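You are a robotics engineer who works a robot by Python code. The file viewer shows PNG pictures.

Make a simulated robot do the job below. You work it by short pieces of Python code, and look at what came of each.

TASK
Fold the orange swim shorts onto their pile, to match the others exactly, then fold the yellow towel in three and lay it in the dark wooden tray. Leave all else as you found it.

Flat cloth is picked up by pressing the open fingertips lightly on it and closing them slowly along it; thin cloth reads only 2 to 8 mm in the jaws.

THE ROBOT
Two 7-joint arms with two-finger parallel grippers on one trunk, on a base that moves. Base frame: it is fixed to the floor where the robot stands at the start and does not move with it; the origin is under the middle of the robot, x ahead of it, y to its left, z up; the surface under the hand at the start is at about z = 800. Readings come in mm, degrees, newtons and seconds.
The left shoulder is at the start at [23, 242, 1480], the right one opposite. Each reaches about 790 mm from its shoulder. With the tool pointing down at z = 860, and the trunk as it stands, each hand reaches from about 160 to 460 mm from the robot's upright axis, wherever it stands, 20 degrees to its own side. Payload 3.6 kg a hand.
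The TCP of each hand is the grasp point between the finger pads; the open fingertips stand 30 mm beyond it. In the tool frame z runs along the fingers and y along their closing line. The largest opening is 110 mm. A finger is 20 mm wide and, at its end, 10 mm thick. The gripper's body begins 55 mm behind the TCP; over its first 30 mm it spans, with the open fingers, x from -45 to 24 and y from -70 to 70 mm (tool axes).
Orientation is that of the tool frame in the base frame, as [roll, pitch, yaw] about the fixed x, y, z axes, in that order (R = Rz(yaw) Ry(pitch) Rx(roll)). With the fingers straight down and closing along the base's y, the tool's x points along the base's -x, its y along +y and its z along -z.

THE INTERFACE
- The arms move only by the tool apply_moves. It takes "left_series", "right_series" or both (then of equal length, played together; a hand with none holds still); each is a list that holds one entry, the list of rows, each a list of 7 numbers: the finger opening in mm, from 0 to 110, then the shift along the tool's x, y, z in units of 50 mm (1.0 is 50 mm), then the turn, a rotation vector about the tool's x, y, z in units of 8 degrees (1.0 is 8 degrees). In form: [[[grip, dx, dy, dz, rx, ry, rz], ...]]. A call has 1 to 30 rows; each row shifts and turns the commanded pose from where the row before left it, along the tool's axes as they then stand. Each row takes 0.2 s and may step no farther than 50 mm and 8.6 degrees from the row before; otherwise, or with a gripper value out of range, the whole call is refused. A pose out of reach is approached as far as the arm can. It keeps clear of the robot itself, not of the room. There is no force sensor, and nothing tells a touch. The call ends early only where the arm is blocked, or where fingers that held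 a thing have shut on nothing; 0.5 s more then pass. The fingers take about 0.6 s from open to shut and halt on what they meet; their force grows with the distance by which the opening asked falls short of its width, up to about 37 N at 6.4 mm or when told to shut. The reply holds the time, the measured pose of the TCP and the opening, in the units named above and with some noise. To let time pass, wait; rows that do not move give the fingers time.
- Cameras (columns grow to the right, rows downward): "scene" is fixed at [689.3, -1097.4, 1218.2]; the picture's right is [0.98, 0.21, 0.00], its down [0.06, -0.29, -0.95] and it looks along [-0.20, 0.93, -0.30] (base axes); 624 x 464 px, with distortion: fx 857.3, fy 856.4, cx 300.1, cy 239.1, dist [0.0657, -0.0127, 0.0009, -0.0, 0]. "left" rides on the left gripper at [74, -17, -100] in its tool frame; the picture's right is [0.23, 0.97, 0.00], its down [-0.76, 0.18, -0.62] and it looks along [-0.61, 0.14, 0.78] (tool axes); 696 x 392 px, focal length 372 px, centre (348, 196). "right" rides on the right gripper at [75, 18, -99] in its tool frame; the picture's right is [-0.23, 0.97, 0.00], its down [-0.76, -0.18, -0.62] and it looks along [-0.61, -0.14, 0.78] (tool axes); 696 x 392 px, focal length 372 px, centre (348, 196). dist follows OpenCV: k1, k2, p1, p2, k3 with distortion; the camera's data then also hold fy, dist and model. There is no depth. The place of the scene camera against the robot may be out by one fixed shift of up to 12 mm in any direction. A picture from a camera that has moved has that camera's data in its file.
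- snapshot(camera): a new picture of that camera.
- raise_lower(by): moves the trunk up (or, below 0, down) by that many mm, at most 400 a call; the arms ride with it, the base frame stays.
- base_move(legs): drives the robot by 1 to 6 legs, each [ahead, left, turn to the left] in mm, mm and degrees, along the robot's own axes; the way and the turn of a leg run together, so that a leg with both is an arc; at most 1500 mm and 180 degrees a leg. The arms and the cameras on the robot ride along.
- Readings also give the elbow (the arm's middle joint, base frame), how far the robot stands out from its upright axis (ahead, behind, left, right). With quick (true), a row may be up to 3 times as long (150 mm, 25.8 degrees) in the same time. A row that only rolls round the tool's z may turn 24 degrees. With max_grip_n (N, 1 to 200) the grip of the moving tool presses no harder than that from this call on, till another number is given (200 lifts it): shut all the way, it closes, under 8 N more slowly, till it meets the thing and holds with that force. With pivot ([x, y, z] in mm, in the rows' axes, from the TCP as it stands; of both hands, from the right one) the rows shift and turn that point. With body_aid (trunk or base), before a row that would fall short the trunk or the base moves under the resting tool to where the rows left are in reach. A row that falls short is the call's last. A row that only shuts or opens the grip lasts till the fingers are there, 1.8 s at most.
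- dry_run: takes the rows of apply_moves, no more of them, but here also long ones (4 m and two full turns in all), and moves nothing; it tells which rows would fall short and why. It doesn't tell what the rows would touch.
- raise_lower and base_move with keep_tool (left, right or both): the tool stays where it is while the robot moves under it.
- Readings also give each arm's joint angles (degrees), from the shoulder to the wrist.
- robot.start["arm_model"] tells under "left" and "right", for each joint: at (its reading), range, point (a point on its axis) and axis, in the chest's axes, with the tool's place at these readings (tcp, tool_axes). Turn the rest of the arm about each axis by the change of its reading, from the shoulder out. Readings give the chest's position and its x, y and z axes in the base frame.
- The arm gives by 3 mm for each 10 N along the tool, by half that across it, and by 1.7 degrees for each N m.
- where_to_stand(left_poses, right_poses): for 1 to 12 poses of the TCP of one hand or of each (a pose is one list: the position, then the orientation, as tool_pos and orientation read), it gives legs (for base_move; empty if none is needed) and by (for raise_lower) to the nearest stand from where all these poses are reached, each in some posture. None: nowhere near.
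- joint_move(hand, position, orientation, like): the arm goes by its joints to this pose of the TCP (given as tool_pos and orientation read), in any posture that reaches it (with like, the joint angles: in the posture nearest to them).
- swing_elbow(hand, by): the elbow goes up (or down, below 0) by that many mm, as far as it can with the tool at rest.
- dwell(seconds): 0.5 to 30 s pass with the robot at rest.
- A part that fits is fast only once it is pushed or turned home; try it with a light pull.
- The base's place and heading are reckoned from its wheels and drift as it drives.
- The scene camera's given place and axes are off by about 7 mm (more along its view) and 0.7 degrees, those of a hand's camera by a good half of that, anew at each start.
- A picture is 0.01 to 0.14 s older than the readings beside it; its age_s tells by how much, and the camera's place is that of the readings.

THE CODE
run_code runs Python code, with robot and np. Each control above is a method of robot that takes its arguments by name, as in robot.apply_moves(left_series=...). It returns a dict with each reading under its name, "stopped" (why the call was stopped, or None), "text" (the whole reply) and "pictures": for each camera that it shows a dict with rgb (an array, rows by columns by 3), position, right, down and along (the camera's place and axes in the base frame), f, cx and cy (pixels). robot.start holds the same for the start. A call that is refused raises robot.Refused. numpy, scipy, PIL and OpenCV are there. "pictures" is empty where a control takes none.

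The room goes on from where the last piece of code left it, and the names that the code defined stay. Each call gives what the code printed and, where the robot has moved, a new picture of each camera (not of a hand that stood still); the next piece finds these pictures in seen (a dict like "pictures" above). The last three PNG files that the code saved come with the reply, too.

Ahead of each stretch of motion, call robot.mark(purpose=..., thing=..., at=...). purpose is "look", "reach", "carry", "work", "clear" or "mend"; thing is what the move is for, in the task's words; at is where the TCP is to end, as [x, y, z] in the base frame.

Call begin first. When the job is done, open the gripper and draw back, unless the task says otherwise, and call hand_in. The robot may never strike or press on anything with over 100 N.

Request:
begin()

```text
The code runs in /workdir/runs/start0.
t: 0.0
left_tool_pos: [284.4, 37.0, 947.2]
left_orientation: [180.0, 0.3, 179.7]
left_finger_gap: 109.9
left_joint angles: [1.6, -2.8, -36.5, 86.7, 32.9, -108.2, 70.9]
left_elbow: [53.0, 209.0, 1170.1]
right_tool_pos: [393.7, -300.2, 1025.1]
right_orientation: [-179.7, 0.1, -179.7]
right_finger_gap: 109.9
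right_joint angles: [13.6, -8.1, 19.3, 92.0, 122.6, 127.0, 114.8]
right_elbow: [120.0, -207.0, 1184.9]
trunk travel left (down, up): [-594.0, 170.0]
robot x, y, heading: [2.4, 0.4, -0.2]
stands out: [460.0, 270.0, 300.0, 370.0]
chest position: [3.3, -0.0, 1480.2]
chest axes: [[1.0, 0.0, -0.008], [0.0, 1.0, 0.0001], [0.008, -0.0001, 1.0]]
at 0 s; pictures: scene, right, left
```

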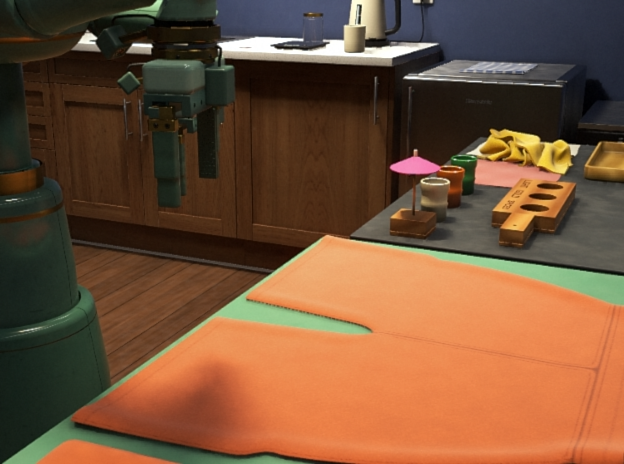

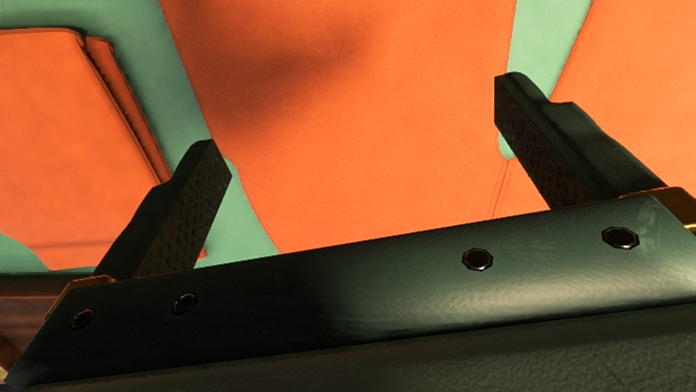

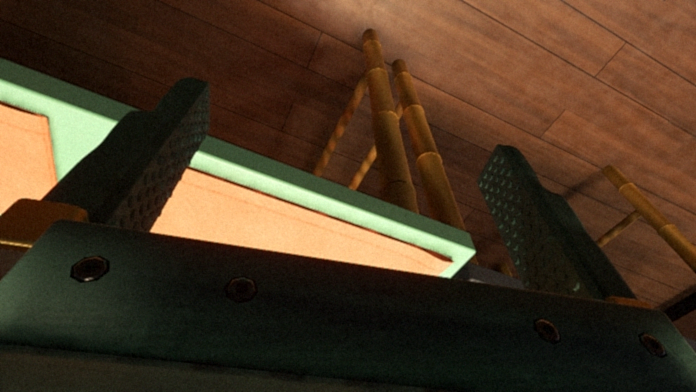

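```python
import json, cv2
from PIL import Image
s=robot.start
for k,v in s.items():
    if k!='pictures': print(k, v)
for c,p in s['pictures'].items():
    print(c,{k:(v if k!='rgb' else v.shape) for k,v in p.items()})
    Image.fromarray(p['rgb']).resize((p['rgb'].shape[1]*2,p['rgb'].shape[0]*2),Image.LANCZOS).save(f'{c}0.png')
print([m for m in dir(robot) if not m.startswith('_')])
```

```text
stopped None
text t: 0.0
left_tool_pos: [284.4, 37.0, 947.2]
left_orientation: [180.0, 0.3, 179.7]
left_finger_gap: 109.9
left_joint angles: [1.6, -2.8, -36.5, 86.7, 32.9, -108.2, 70.9]
left_elbow: [53.0, 209.0, 1170.1]
right_tool_pos: [393.7, -300.2, 1025.1]
right_orientation: [-179.7, 0.1, -179.7]
right_finger_gap: 109.9
right_joint angles: [13.6, -8.1, 19.3, 92.0, 122.6, 127.0, 114.8]
right_elbow: [120.0, -207.0, 1184.9]
trunk travel left (down, up): [-594.0, 170.0]
robot x, y, heading: [2.4, 0.4, -0.2]
stands out: [460.0, 270.0, 300.0, 370.0]
chest position: [3.3, -0.0, 1480.2]
chest axes: [[1.0, 0.0, -0.008], [0.0, 1.0, 0.0001], [0.008, -0.0001, 1.0]]
t 0.0
left_tool_pos [284.4, 37.0, 947.2]
left_orientation [180.0, 0.3, 179.7]
left_finger_gap 109.9
left_joint angles [1.6, -2.8, -36.5, 86.7, 32.9, -108.2, 70.9]
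left_elbow [53.0, 209.0, 1170.1]
right_tool_pos [393.7, -300.2, 1025.1]
right_orientation [-179.7, 0.1, -179.7]
right_finger_gap 109.9
right_joint angles [13.6, -8.1, 19.3, 92.0, 122.6, 127.0, 114.8]
right_elbow [120.0, -207.0, 1184.9]
trunk travel left (down, up) [-594.0, 170.0]
robot x, y, heading [2.4, 0.4, -0.2]
stands out [460.0, 270.0, 300.0, 370.0]
chest position [3.3, -0.0, 1480.2]
chest axes [[1.0, 0.0, -0.008], [0.0, 1.0, 0.0001], [0.008, -0.0001, 1.0]]
arm_model {'left': {'at': [1.62, -2.82, -36.46, 86.73, 32.87, -108.17, 70.88], 'range': [[-66.0, 170.0], [-23.0, 147.0], [-147.0, 147.0], [2.0, 144.0], [-164.0, 164.0], [-164.0, 164.0], [-172.0, 172.0]], 'point': [[19.6, 173.8, 0.2], [19.6, 241.8, 0.2], [22.3, 237.2, -93.2], [51.9, 209.2, -309.7], [125.5, 153.8, -339.3], [282.8, 37.2, -340.3], [283.6, 37.2, -395.3]], 'axis': [[0.0, -1.0, 0.0001], [0.9996, 0.0, 0.0285], [-0.0285, 0.0492, 0.9984], [-0.5952, -0.8033, 0.0226], [-0.8034, 0.5954, 0.0049], [-0.8265, -0.2793, 0.4888], [-0.0139, 0.0003, 0.9999]], 'slides': [False, False, False, False, False, False, False], 'tcp': [285.4, 37.2, -530.3], 'tool_axes': [[-0.9999, 0.0052, -0.0139], [0.0052, 1.0, -0.0002], [0.0139, -0.0003, -0.9999]]}, 'right': {'at': [13.64, -8.09, 19.32, 92.02, 122.62, 126.95, 114.75], 'range': [[-66.0, 170.0], [-23.0, 147.0], [-147.0, 147.0], [2.0, 144.0], [-164.0, 164.0], [-164.0, 164.0], [-172.0, 172.0]], 'point': [[19.6, -173.6, 0.3], [19.6, -241.6, 0.3], [41.5, -228.4, -89.8], [119.6, -207.3, -294.7], [212.1, -234.1, -303.1], [392.1, -299.2, -261.7], [392.6, -299.5, -316.7]], 'axis': [[0.0, -1.0, 0.0001], [-0.9717, 0.0, -0.2361], [0.2338, 0.1407, -0.9621], [-0.2901, -0.9343, -0.2071], [0.9192, -0.3323, 0.2114], [0.7894, 0.3641, -0.4942], [0.0099, -0.0051, -0.9999]], 'slides': [False, False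, False, False, False, False, False], 'tcp': [394.0, -300.2, -451.7], 'tool_axes': [[-0.9999, -0.0052, -0.0098], [-0.0051, 1.0, -0.0051], [0.0099, -0.0051, -0.9999]]}}
scene {'position': array([  689.3, -1097.4,  1218.2]), 'right': array([0.9777, 0.21  , 0.    ]), 'down': array([ 0.0628, -0.2925, -0.9542]), 'along': array([-0.2004,  0.9329, -0.2992]), 'f': 857.3, 'cx': 300.1, 'cy': 239.1, 'fy': 856.4, 'dist': array([ 0.0657, -0.0127,  0.0009, -0.    ,  0.    ]), 'model': 'radial', 'age_s': 0.091, 'rgb': (464, 624, 3)}
right {'position': array([ 318.5, -283. , 1124. ]), 'right': array([ 0.2216,  0.9751, -0.0053]), 'down': array([ 0.7615, -0.1697,  0.6254]), 'along': array([ 0.6091, -0.1425, -0.7802]), 'f': 371.9, 'cx': 348.0, 'cy': 196.0, 'age_s': 0.043, 'rgb': (392, 696, 3)}
left {'position': array([ 210. ,   20.3, 1047.6]), 'right': array([-0.2227,  0.9749, -0.0023]), 'down': array([0.7588, 0.1748, 0.6275]), 'along': array([ 0.612 ,  0.138 , -0.7786]), 'f': 371.9, 'cx': 348.0, 'cy': 196.0, 'age_s': 0.044, 'rgb': (392, 696, 3)}
['Refused', 'start']
at 0 s; pictures: scene0.png, right0.png, left0.png
```

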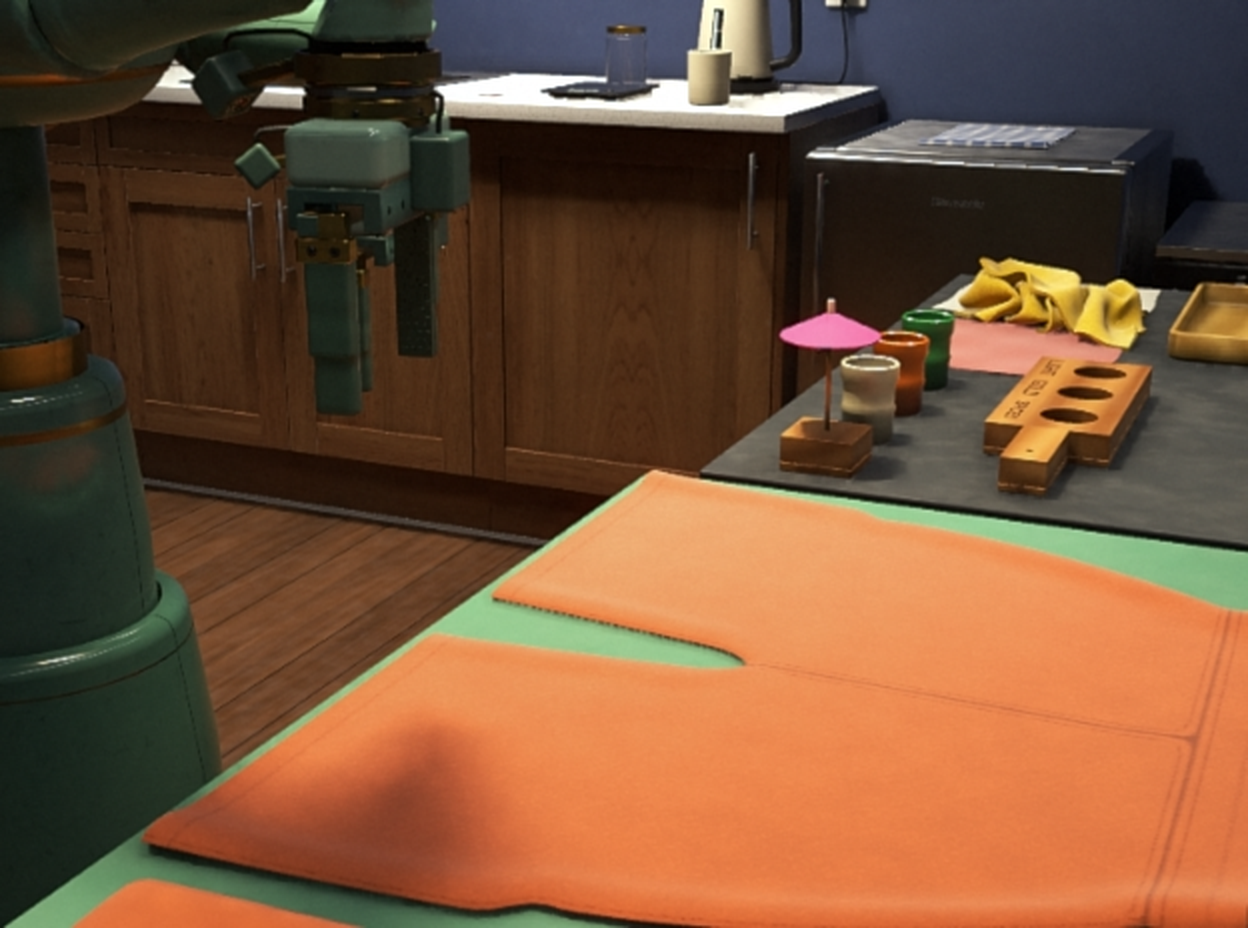

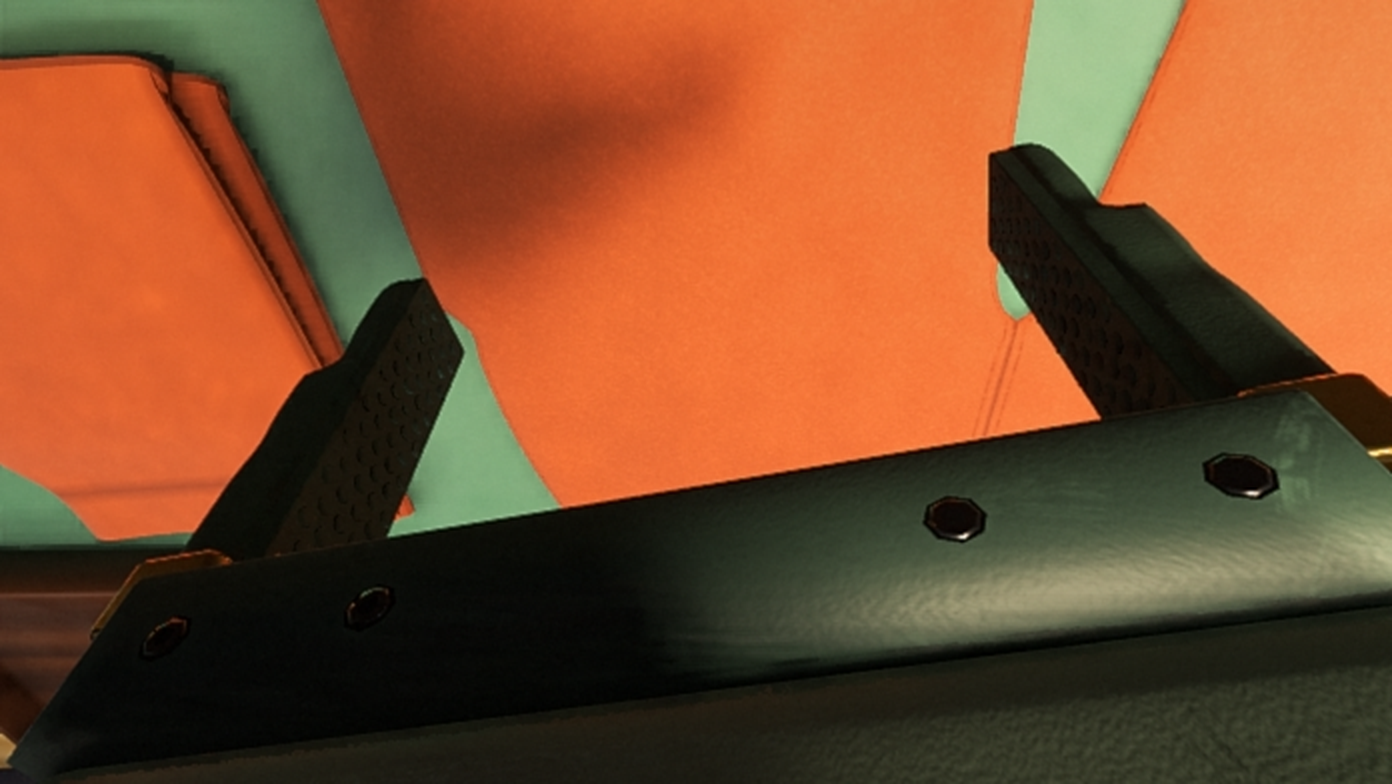

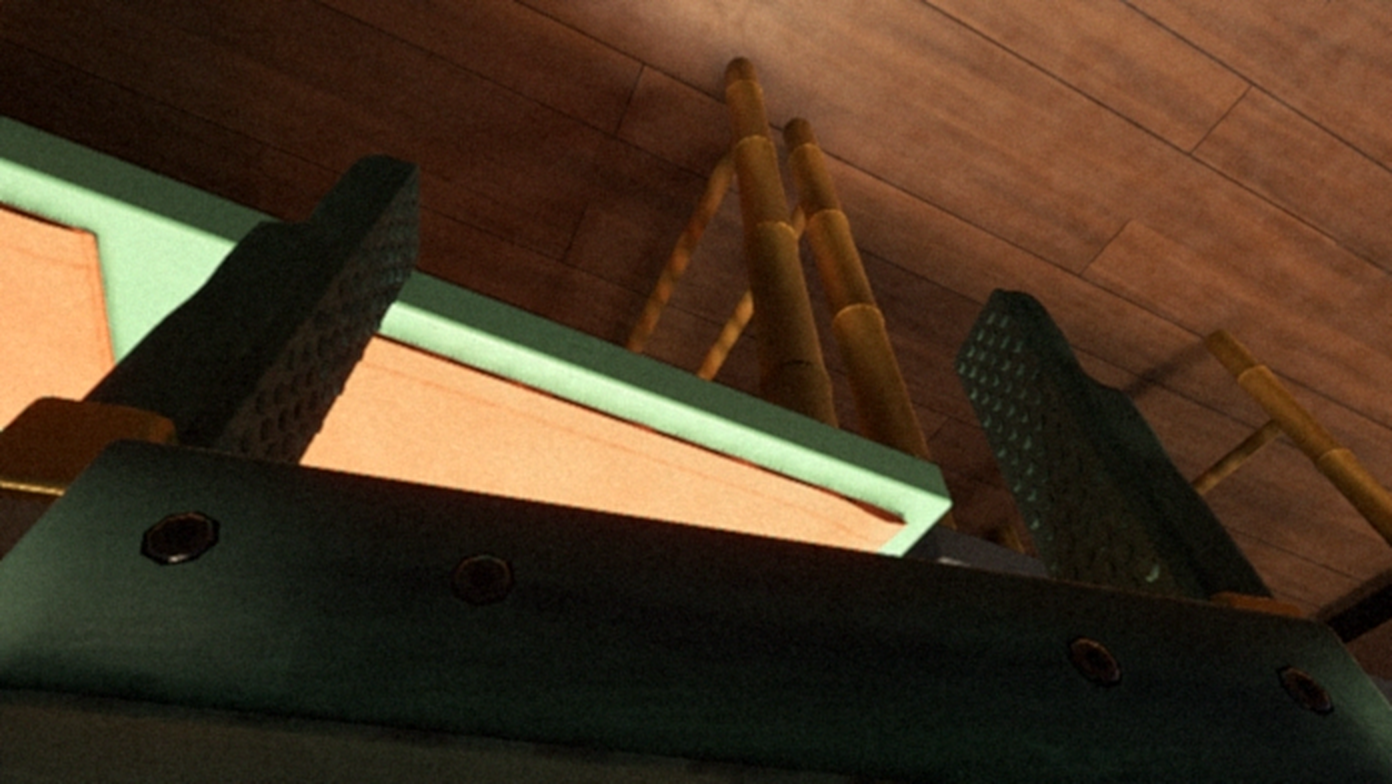

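```python
from scipy.spatial.transform import Rotation as Rot
def ray(p,u,v):
    if 'dist' in p:
        K=np.array([[p['f'],0,p['cx']],[0,p.get('fy',p['f']),p['cy']],[0,0,1]])
        x,y=cv2.undistortPoints(np.array([[[u,v]]],float),K,np.array(p['dist'],float))[0,0]
    else:
        x=(u-p['cx'])/p['f']; y=(v-p['cy'])/p['f']
    d=np.array(p['along'])+x*np.array(p['right'])+y*np.array(p['down'])
    return np.array(p['position'],float), d/np.linalg.norm(d)
def onz(p,u,v,z=800):
    o,d=ray(p,u,v); return o+d*(z-o[2])/d[2]
def proj(p,P):
    P=np.asarray(P,float); D=P-np.array(p['position'])
    z=D@np.array(p['along']); x=(D@np.array(p['right']))/z; y=(D@np.array(p['down']))/z
    if 'dist' in p:
        k1,k2,p1,p2,k3=p['dist']; r2=x*x+y*y; c=1+k1*r2+k2*r2**2+k3*r2**3
        x,y=x*c+2*p1*x*y+p2*(r2+2*x*x), y*c+p1*(r2+2*y*y)+2*p2*x*y
    u=p['f']*x+p['cx']; v=p.get('fy',p['f'])*y+p['cy']
    u=np.where(z>0,u,-1e4)
    return np.stack([u,v],-1)
def tri(*obs):
    A=np.zeros((3,3));b=np.zeros(3);R=[]
    for p,u,v in obs:
        o,d=ray(p,u,v);M=np.eye(3)-np.outer(d,d);A+=M;b+=M@o;R.append((o,M))
    X=np.linalg.solve(A,b)
    return X.round(1),[round(float(np.linalg.norm(M@(X-o))),1) for o,M in R]
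def ortho(p,xr,yr,z=800,s=1.0,grid=50,name=None):
    # picture up = +x, picture left = +y
    xs=np.arange(xr[1],xr[0],-1/s); ys=np.arange(yr[1],yr[0],-1/s)
    Y,X=np.meshgrid(ys,xs)
    uv=proj(p,np.stack([X,Y,np.full_like(X,z)],-1)).astype(np.float32)
    im=cv2.remap(p['rgb'],uv[...,0],uv[...,1],cv2.INTER_CUBIC,borderValue=(40,40,40))
    im=np.ascontiguousarray(im)
    if grid:
        ov=im.copy()
        for x in range(int(np.ceil(xr[0]/grid))*grid,int(xr[1])+1,grid):
            r=int(round((xr[1]-x)*s)); cv2.line(ov,(0,r),(im.shape[1],r),(255,255,255),1)
        for y in range(int(np.ceil(yr[0]/grid))*grid,int(yr[1])+1,grid):
            c=int(round((yr[1]-y)*s)); cv2.line(ov,(c,0),(c,im.shape[0]),(255,255,255),1)
        im=cv2.addWeighted(ov,0.3,im,0.7,0)
        for x in range(int(np.ceil(xr[0]/grid))*grid,int(xr[1])+1,grid):
            r=int(round((xr[1]-x)*s)); cv2.putText(im,str(x),(2,r-2),0,0.4,(0,255,255),1)
        for y in range(int(np.ceil(yr[0]/grid))*grid,int(yr[1])+1,grid):
            c=int(round((yr[1]-y)*s)); cv2.putText(im,str(y),(c+2,12),0,0.4,(0,255,255),1)
    if name: Image.fromarray(im).save(name)
    return im
def zoom(p,box,k,name):
    im=Image.fromarray(p['rgb']).crop(box); im.resize((int(im.width*k),int(im.height*k)),Image.LANCZOS).save(name)
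P0=s['pictures']; S0,R0,L0=P0['scene'],P0['right'],P0['left']
print('crotch',tri((S0,373.5,332),(R0,508,160)))
print('left hem outer',tri((S0,326,235.5),(L0,453,261)))
print('left hem inner',tri((S0,247,299),(L0,48,116)))
print('right side notch',tri((S0,265,452),(R0,235,165)))
ortho(S0,(200,1000),(-600,1000),800,0.9,100,'o_s.png')
ortho(R0,(250,950),(-850,150),800,1.2,50,'o_r.png')
ortho(L0,(200,600),(-300,400),800,1.5,50,'o_l.png')
```

```text
crotch (array([ 570.6, -165.3,  802.2]), [9.8, 9.8])
left hem outer (array([454.3, 179.3, 813.5]), [4.5, 4.5])
left hem inner (array([ 394. , -147.4,  820.1]), [24.9, 24.9])
right side notch (array([ 510.1, -444.6,  804.1]), [7.2, 7.2])
at 0 s; pictures: o_s.png, o_r.png, o_l.png
```

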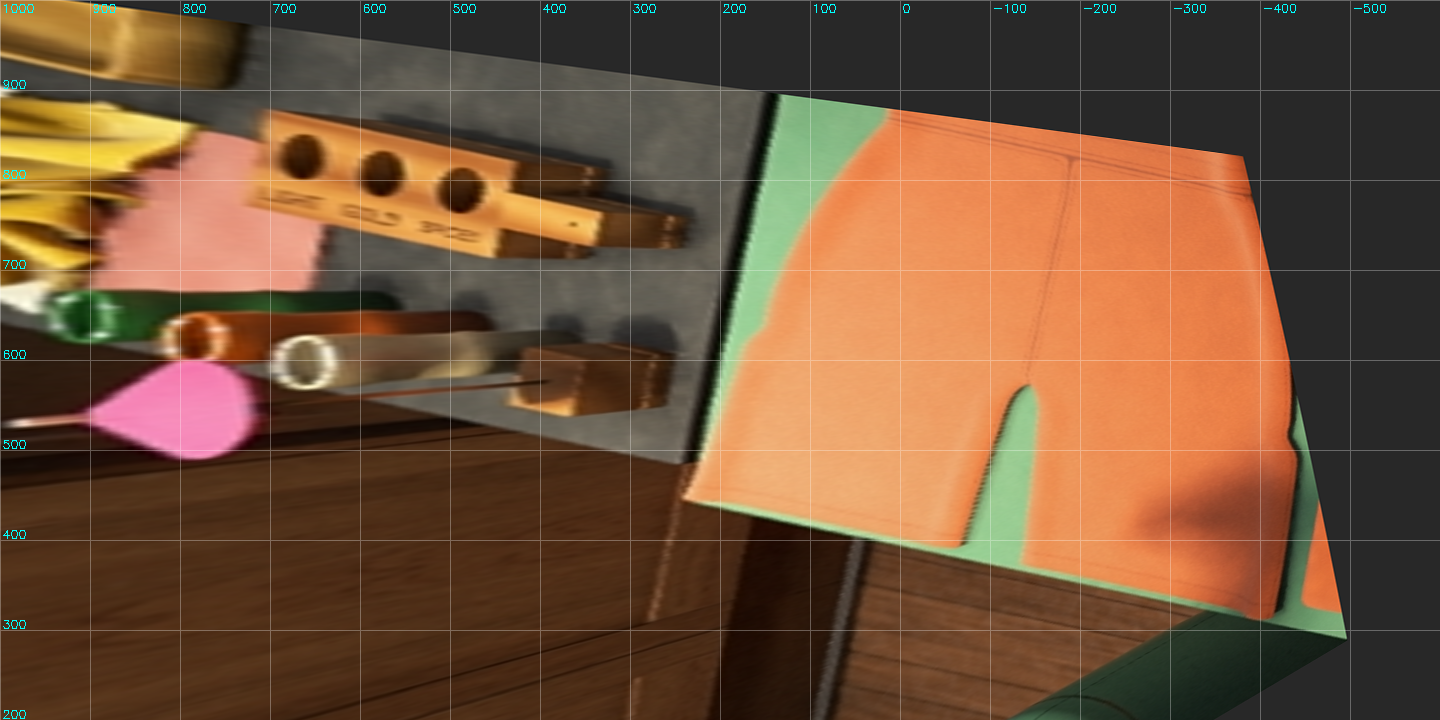

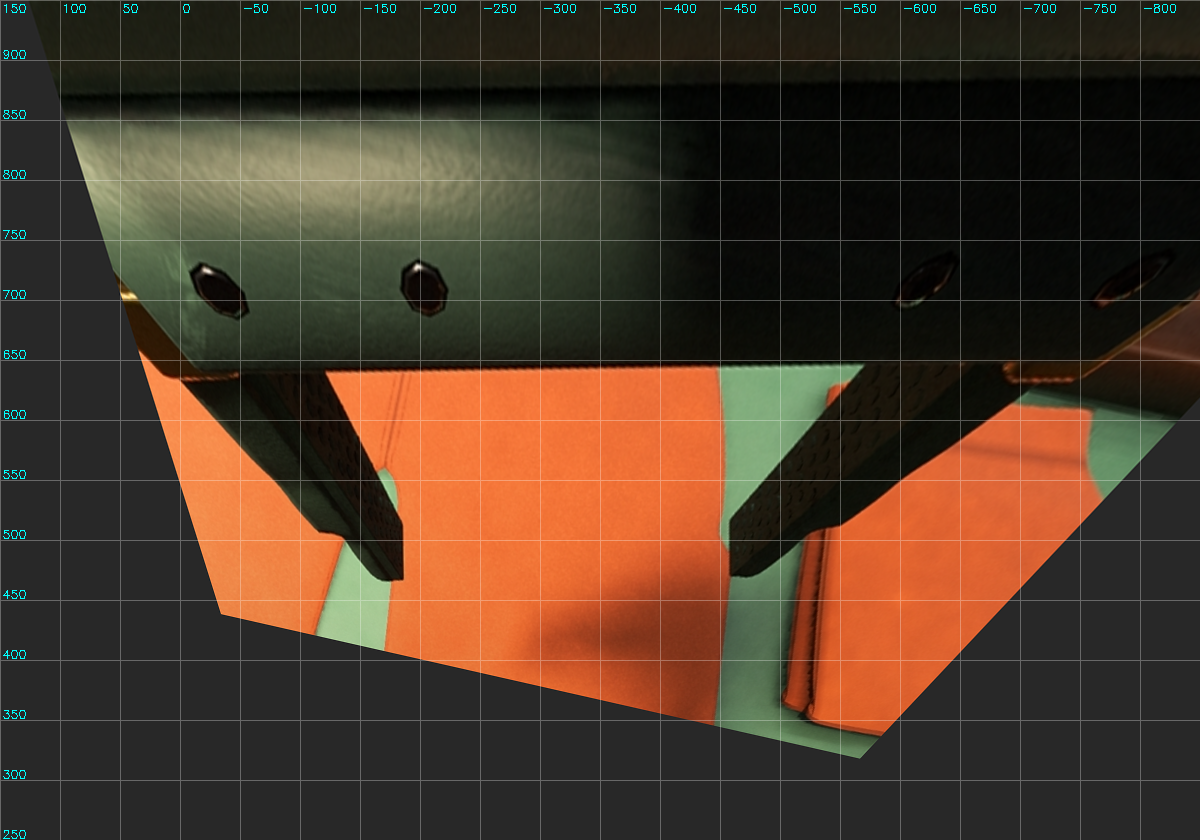

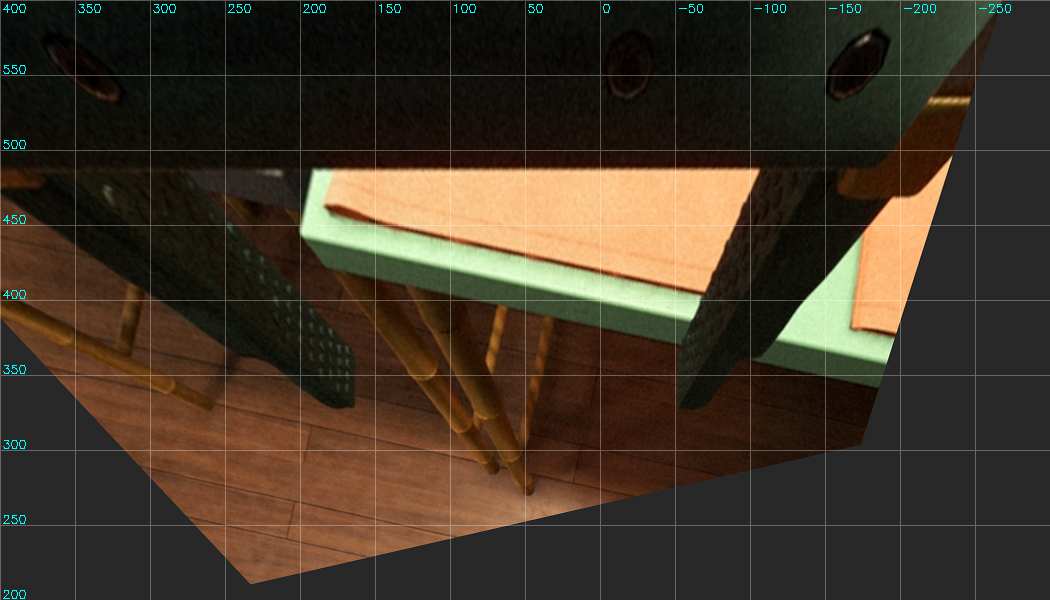

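```python
zoom(R0,(0,0,260,300),4,'z1.png')
zoom(S0,(440,100,624,260),6,'z2.png')
for P in ([850,0,830],[750,0,830],[650,0,830],[550,100,830]):
    for ori in ([180,0,168],[180,30,168]):
        try:
            r=robot.where_to_stand(left_poses=[P+ori]); print(P,ori,r['text'] if 'text' in r else r)
        except Exception as e: print(P,ori,e)
```

```text
[850, 0, 830] [180, 0, 168] legs: [[225.0, -75.0, 0.0], [0.0, 0.0, -30.0]]
by: -300.0
[850, 0, 830] [180, 30, 168] legs: [[150.0, 0.0, 0.0], [0.0, 0.0, -15.0]]
by: -400.0
[750, 0, 830] [180, 0, 168] legs: [[225.0, -150.0, 0.0]]
by: -300.0
[750, 0, 830] [180, 30, 168] legs: [[75.0, 0.0, 0.0]]
by: -500.0
[650, 0, 830] [180, 0, 168] legs: [[150.0, -75.0, 0.0]]
by: -300.0
[650, 0, 830] [180, 30, 168] legs: []
by: -500.0
[550, 100, 830] [180, 0, 168] legs: []
by: -400.0
[550, 100, 830] [180, 30, 168] legs: []
by: -300.0
at 0 s; pictures: scene, z1.png, z2.png
```

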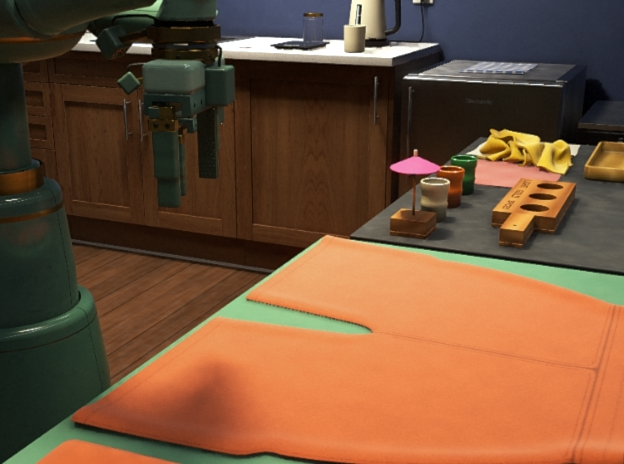

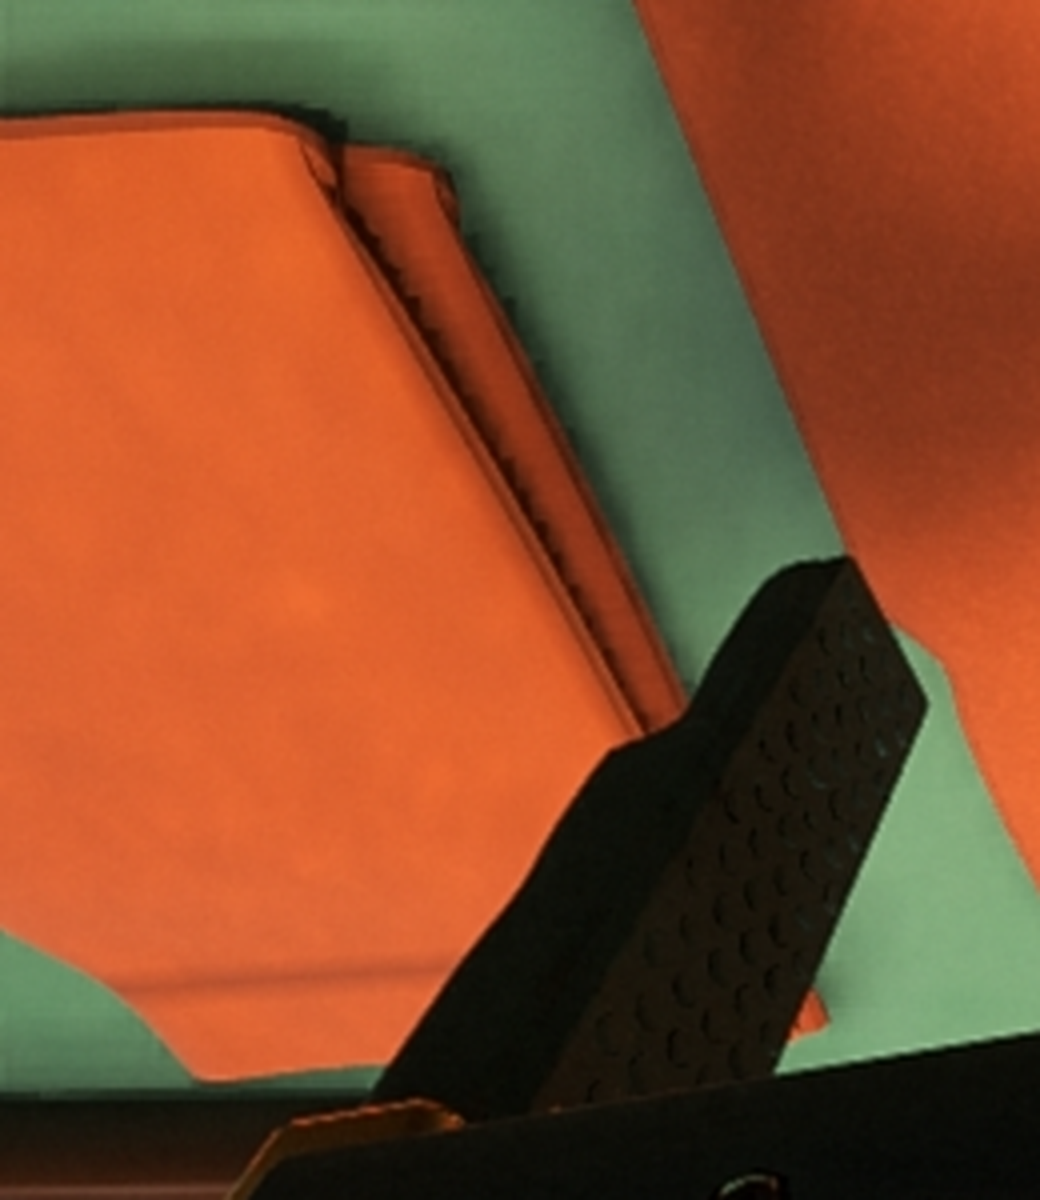

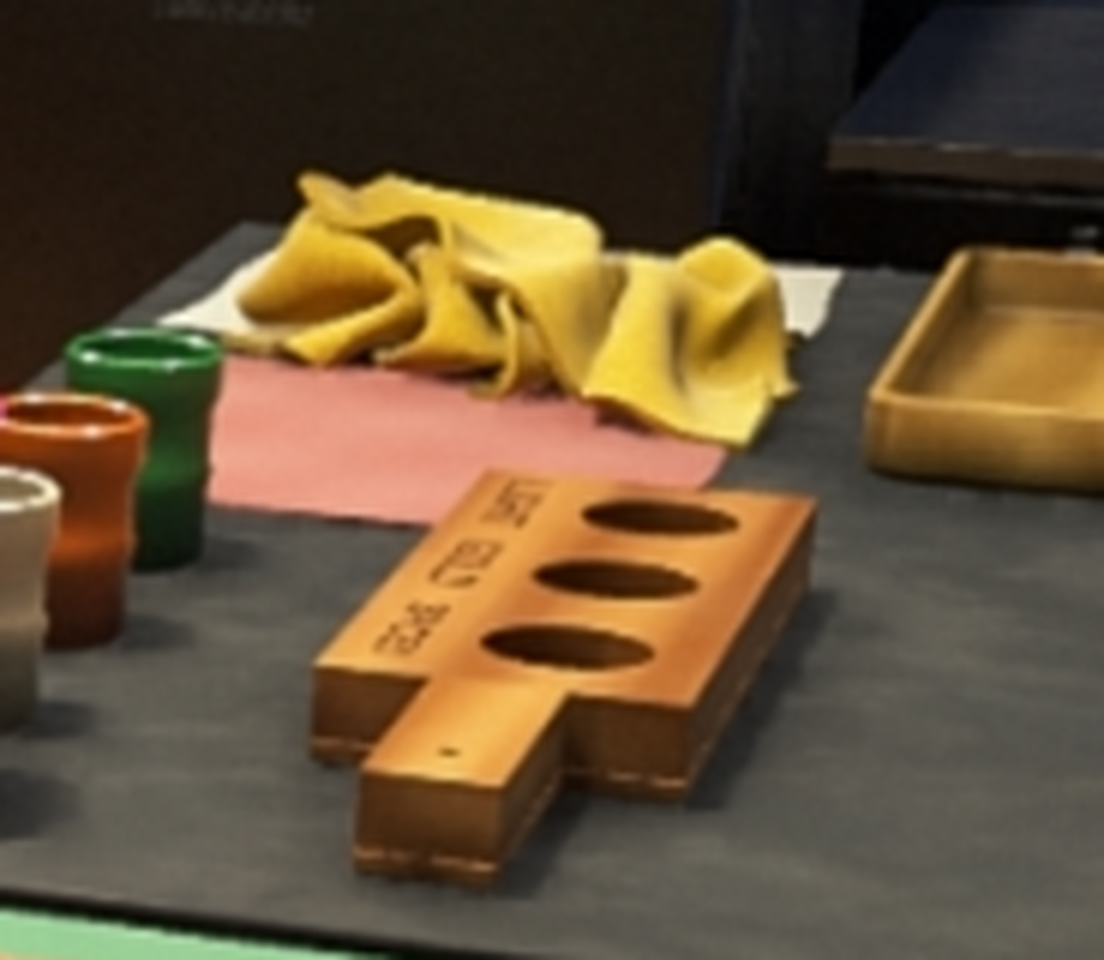

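```python
from scipy.spatial.transform import Slerp
ST=dict(robot.start); LOG={}
def upd(r):
    for k,v in r.items():
        if k not in('pictures','text'): ST[k]=v
    return r
def E(rpy): return Rot.from_euler('xyz',rpy,degrees=True)
def cur(h): return np.array(ST[h+'_tool_pos'],float),E(ST[h+'_orientation'])
GRIP={'left':110.,'right':110.}
def D(yaw=0,fwd=0,side=0):
    # fingers down; yaw about base z (0: closing along y); fwd>0 tips the fingers ahead; side>0 tips them to the left
    return Rot.from_euler('z',yaw,degrees=True)*Rot.from_euler('x',side,degrees=True)*Rot.from_euler('y',-fwd,degrees=True)*E([180,0,180])
def nsteps(p0,R0,p1,R1,v,w):
    return max(1,int(np.ceil(max(np.linalg.norm(p1-p0)/v,np.degrees((R0.inv()*R1).magnitude())/w)-1e-6)))
def seg(p0,R0,g0,p1,R1,g1,n):
    out=[];rv=(R0.inv()*R1).as_rotvec()
    for i in range(1,n+1):
        t=i/n; out.append((p0+(p1-p0)*t,R0*Rot.from_rotvec(rv*t),g0+(g1-g0)*t))
    return out
def rows_of(p,R,poses):
    rows=[]
    for q,Q,g in poses:
        d=R.inv().apply(q-p)/50; rv=np.degrees((R.inv()*Q).as_rotvec())/8
        rows.append([float(np.clip(g,0,110))]+[float(x) for x in d]+[float(x) for x in rv]); p,R=q,Q
    return rows
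def plan(left=None,right=None,v=45,w=8,start=None):
    # each: list of (pos,Rot,grip[,n]); both lists of equal length are played together
    W={h:x for h,x in(('left',left),('right',right)) if x}
    s0={h:((start[h] if start and h in start else cur(h))) for h in W}
    c={h:(s0[h][0],s0[h][1],GRIP[h]) for h in W}; poses={h:[] for h in W}
    for i in range(len(next(iter(W.values())))):
        tg={};n=1
        for h in W:
            wp=W[h][i]; p=c[h][0] if wp[0] is None else np.array(wp[0],float); R=c[h][1] if wp[1] is None else wp[1]; g=c[h][2] if wp[2] is None else wp[2]
            tg[h]=(p,R,g); n=max(n,nsteps(c[h][0],c[h][1],p,R,v,w),wp[3] if len(wp)>3 else 1)
        for h in W: poses[h]+=seg(*c[h],*tg[h],n); c[h]=tg[h]
    return {h:rows_of(*s0[h],poses[h]) for h in W},poses
def brief(r):
    print('t',r.get('t'),'stopped',r.get('stopped'))
    for h in('left','right'): print(' ',h,ST[h+'_tool_pos'],ST[h+'_orientation'],'gap',ST[h+'_finger_gap'],'elbow',ST[h+'_elbow'],'q',ST[h+'_joint angles'])
    print('  base',ST['robot x, y, heading'],'chest',ST['chest position'],'travel',ST['trunk travel left (down, up)'],'out',ST['stands out'])
def dry(left=None,right=None,v=45,w=8,**k):
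    rows,_=plan(left,right,v,w)
    r=robot.dry_run(**{h+'_series':[x] for h,x in rows.items()},**k); print(len(next(iter(rows.values()))),'rows:',r['text']); return r
def go(left=None,right=None,v=45,w=8,quiet=False,start=None,**k):
    rows,poses=plan(left,right,v,w,start); n=len(next(iter(rows.values())))
    for a in range(0,n,30):
        r=upd(robot.apply_moves(**{h+'_series':[x[a:a+30]] for h,x in rows.items()},**k))
        for h in rows: GRIP[h]=rows[h][min(a+30,n)-1][0]
        if r['stopped']: print('STOPPED',r['text']); break
    if not quiet:
        brief(r)
        for h in rows: print('  err',h,(cur(h)[0]-poses[h][-1][0]).round(1),round(np.degrees((cur(h)[1].inv()*poses[h][-1][1]).magnitude()),1))
    return r
def simcam(h,p,R):
    o,rt,dn,al={'left':([74,-17,-100],[0.2277,0.9737,0],[-0.7622,0.1783,-0.6223],[-0.606,0.1417,0.7828]),'right':([75,18,-99],[-0.2277,0.9737,0],[-0.7622,-0.1783,-0.6223],[-0.606,-0.1417,0.7828])}[h]
    return dict(position=np.array(p)+R.apply(o),right=R.apply(rt),down=R.apply(dn),along=R.apply(al),f=371.9,cx=348,cy=196)
print(D(0,20).apply([0,0,1]),D(0,0,20).apply([0,0,1]))
pr,Rr=[340,-560,1200],D(-12,-8)
print(proj(simcam('right',pr,Rr),[[350,-510,820],[620,-540,820],[610,-760,820],[300,-830,820],[320,-440,800],[800,-400,800]]).round())
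pl,Rl=[400,-40,1260],D(-12,0)
print(proj(simcam('left',pl,Rl),[[460,180,800],[320,-440,800],[900,0,800],[820,-400,800]]).round())
dry(left=[(pl,Rl,110)],right=[(pr,Rr,110)])
```

```text
[ 3.42020143e-01  1.22464680e-16 -9.39692621e-01] [ 1.23259516e-32  3.42020143e-01 -9.39692621e-01]
[[399.  25.]
 [444. 208.]
 [315. 248.]
 [162.  97.]
 [445. -31.]
 [553. 254.]]
[[ 503.   27.]
 [   4. -113.]
 [ 362.  244.]
 [ 163.  213.]]
8 rows: every row is in reach
at 0 s; pictures: scene
```

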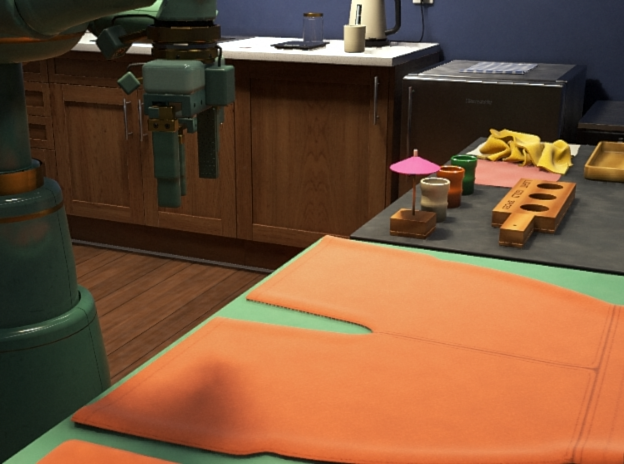

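```python
pr,Rr=[340,-600,1230],D(-12,-6)
pl,Rl=[400,-70,1290],D(-12,0)
r=dry(left=[(pl,Rl,110)],right=[(pr,Rr,110)])
if 'every row is in reach' in r['text']:
    robot.mark(purpose='look',thing='pile of orange swim shorts',at=pr)
    r=go(left=[(pl,Rl,110)],right=[(pr,Rr,110)])
```

```text
9 rows: every row is in reach
t 2.5 stopped None
  left [399.6, -69.9, 1289.7] [179.9, 0.0, 168.1] gap 109.9 elbow [323.1, 197.2, 1401.1] q [73.8, -3.2, -69.6, 82.8, 122.7, -138.5, 120.7]
  right [339.9, -599.4, 1230.5] [-179.9, -6.0, 168.2] gap 109.9 elbow [103.0, -504.0, 1327.9] q [18.7, 56.1, 12.5, 80.0, 154.0, 164.3, 100.4]
  base [2.4, 0.4, -0.2] chest [3.4, 0.2, 1479.6] travel [-594.0, 170.0] out [460.0, 270.0, 300.0, 670.0]
  err left [-0.4  0.1 -0.3] 0.1
  err right [-0.1  0.6  0.5] 0.2
at 2 s; pictures: scene, right, left
```

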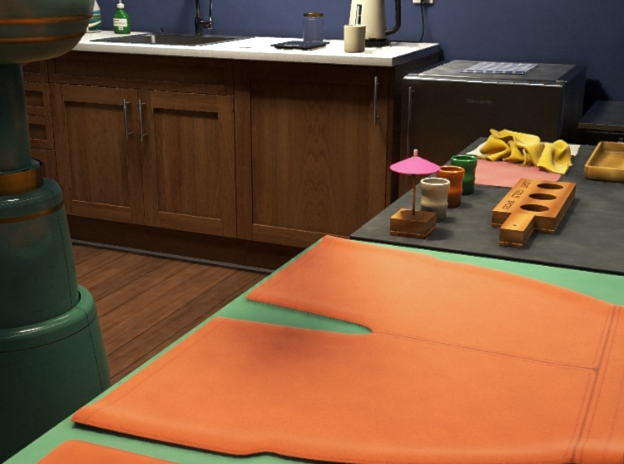

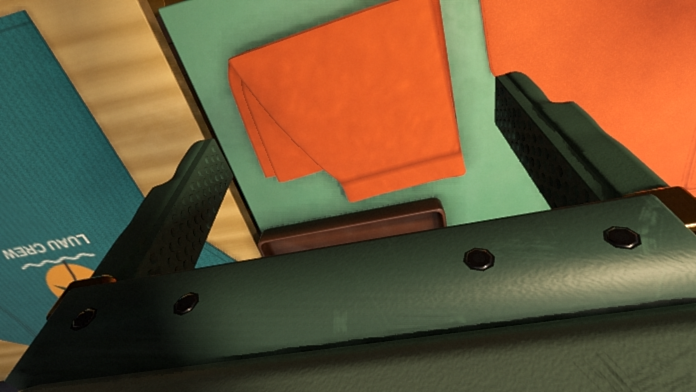

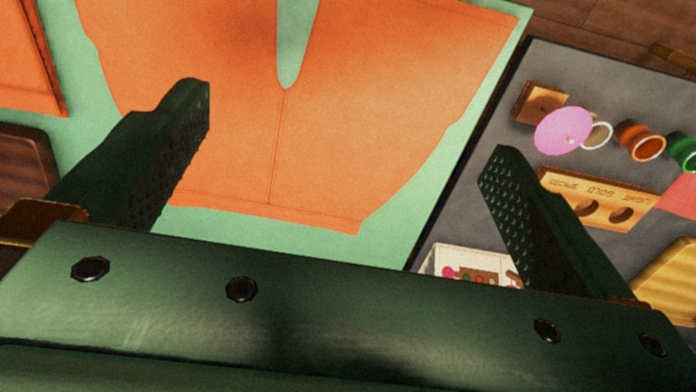

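```python
R1,L1,S1=seen['right'],seen['left'],seen['scene']
zoom(R1,(190,0,520,270),4,'z1.png')
ortho(R1,(220,760),(-960,-300),820,2,50,'o_r.png')
ortho(L1,(300,1000),(-750,450),803,1.2,50,'o_l.png')
```

```text
at 2 s; pictures: z1.png, o_r.png, o_l.png
```

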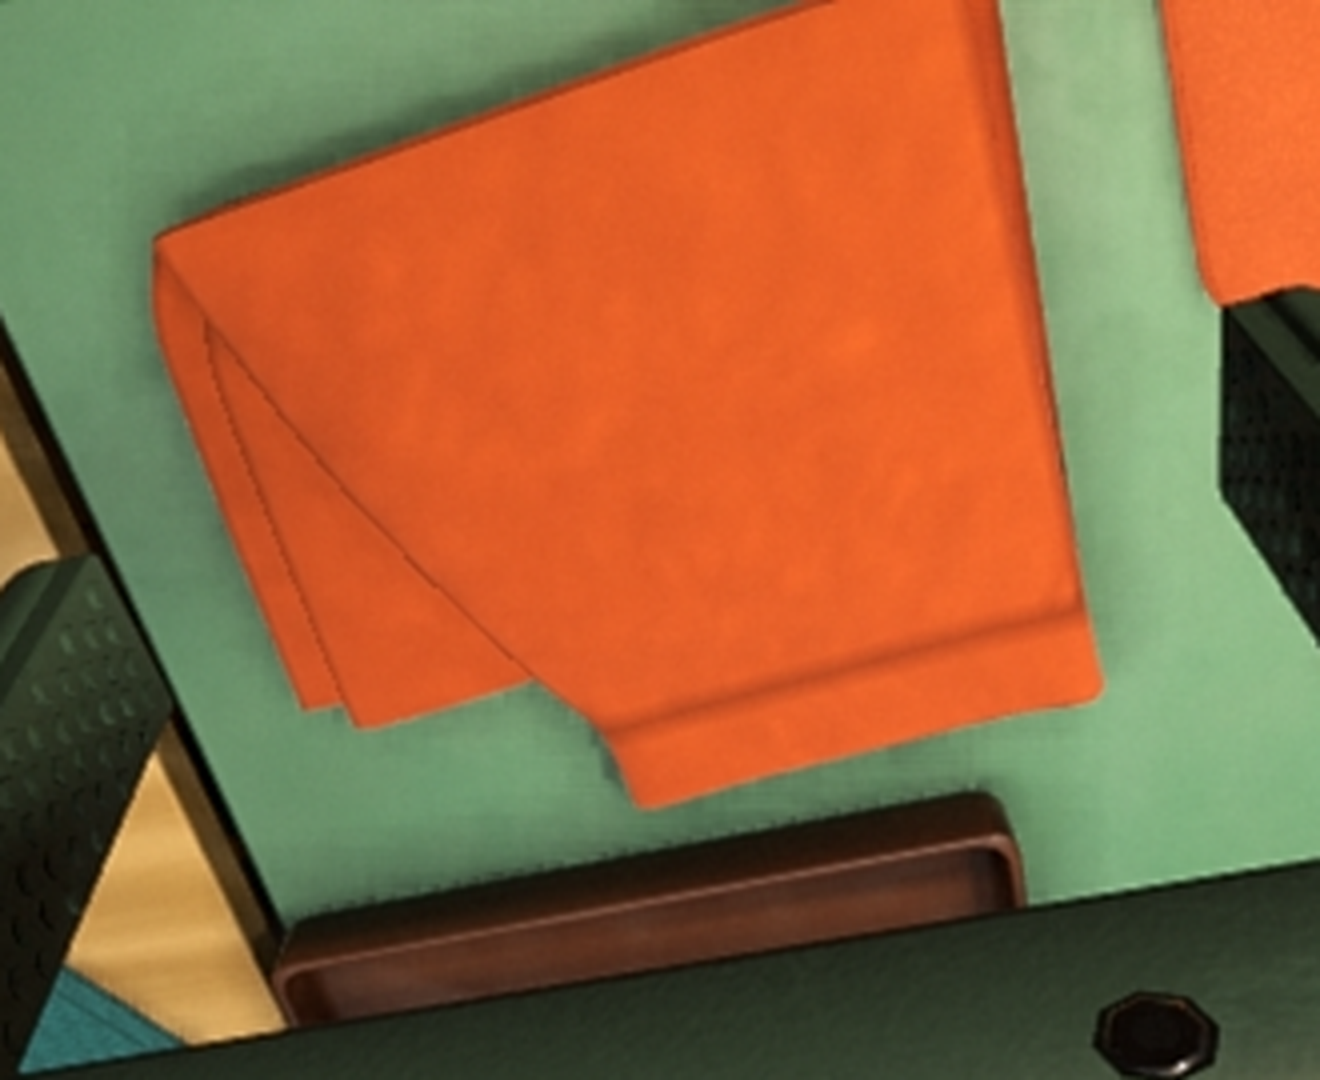

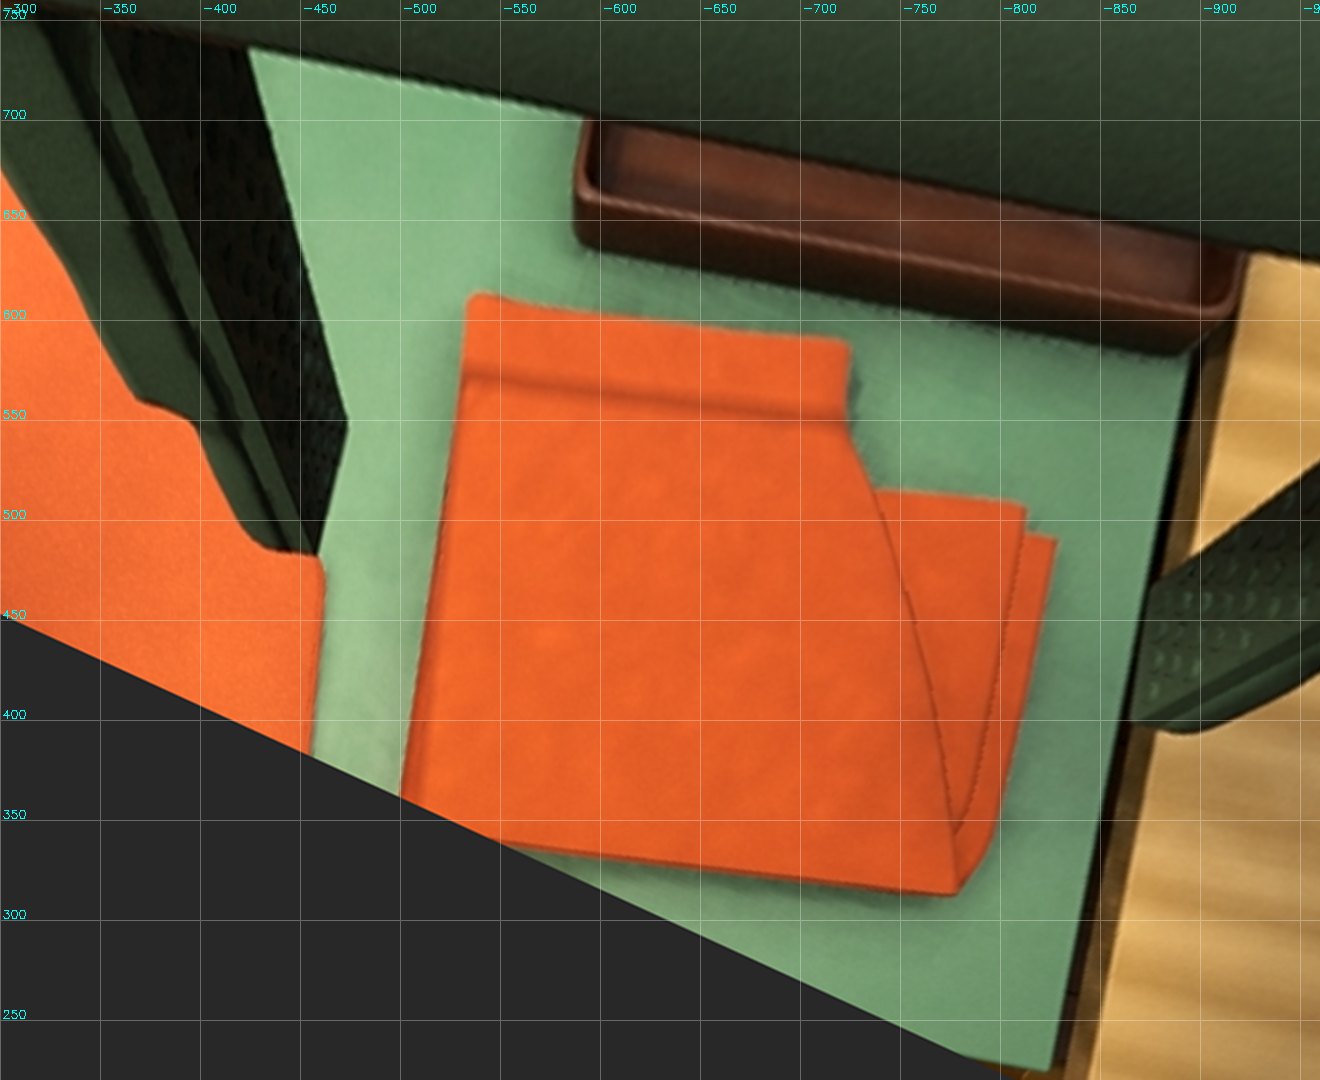

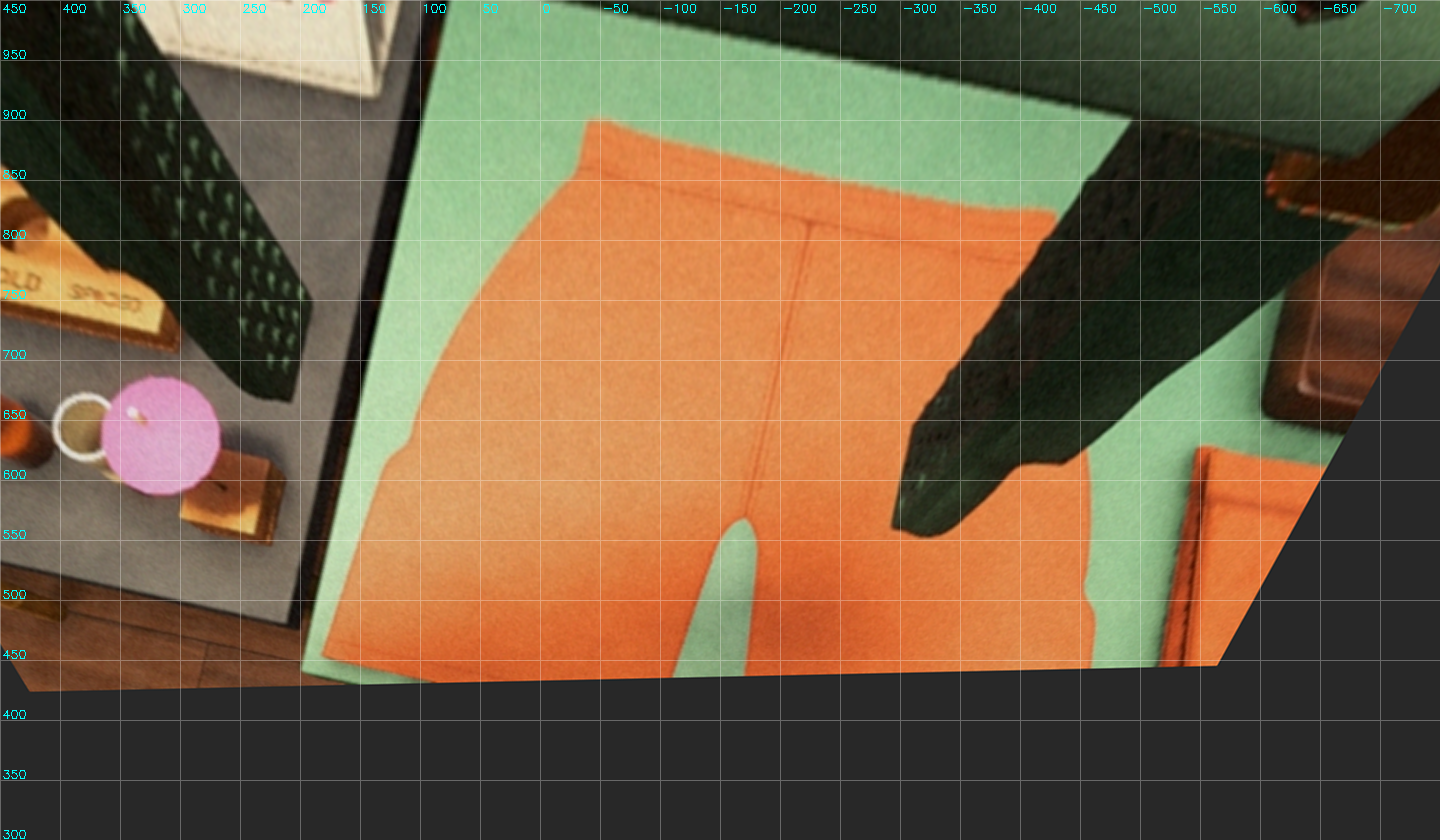

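```python
def axisdist(p,u,v,ax=(2.4,0.4)):
    o,d=ray(p,u,v); t=-((o[:2]-ax)@d[:2])/(d[:2]@d[:2]); X=o+t*d; return round(float(np.linalg.norm(X[:2]-ax)),0),X.round(0)
for uv in [(109,385),(96,310),(77,285),(62,190),(43,170),(30,160),(23,70),(50,58),(75,42),(87,20),(90,2)]: print(uv,axisdist(S1,*uv))
zoom(S1,(0,0,200,464),2.5,'z1.png')
zoom(L1,(0,0,696,300),2.2,'z2.png')
zoom(R0,(440,60,560,220),6,'z3.png')
```

```text
(109, 385) (138.0, array([127.,  61., 580.]))
(96, 310) (126.0, array([116.,  57., 711.]))
(77, 285) (101.0, array([ 92.,  47., 754.]))
(62, 190) (91.0, array([ 83.,  43., 905.]))
(43, 170) (67.0, array([ 61.,  33., 937.]))
(30, 160) (50.0, array([ 46.,  25., 953.]))
(23, 70) (53.0, array([  49.,   27., 1081.]))
(50, 58) (91.0, array([  83.,   43., 1097.]))
(75, 42) (127.0, array([ 116.,   57., 1119.]))
(87, 20) (145.0, array([ 133.,   63., 1149.]))
(90, 2) (151.0, array([ 139.,   65., 1173.]))
at 2 s; pictures: z1.png, z2.png, z3.png
```

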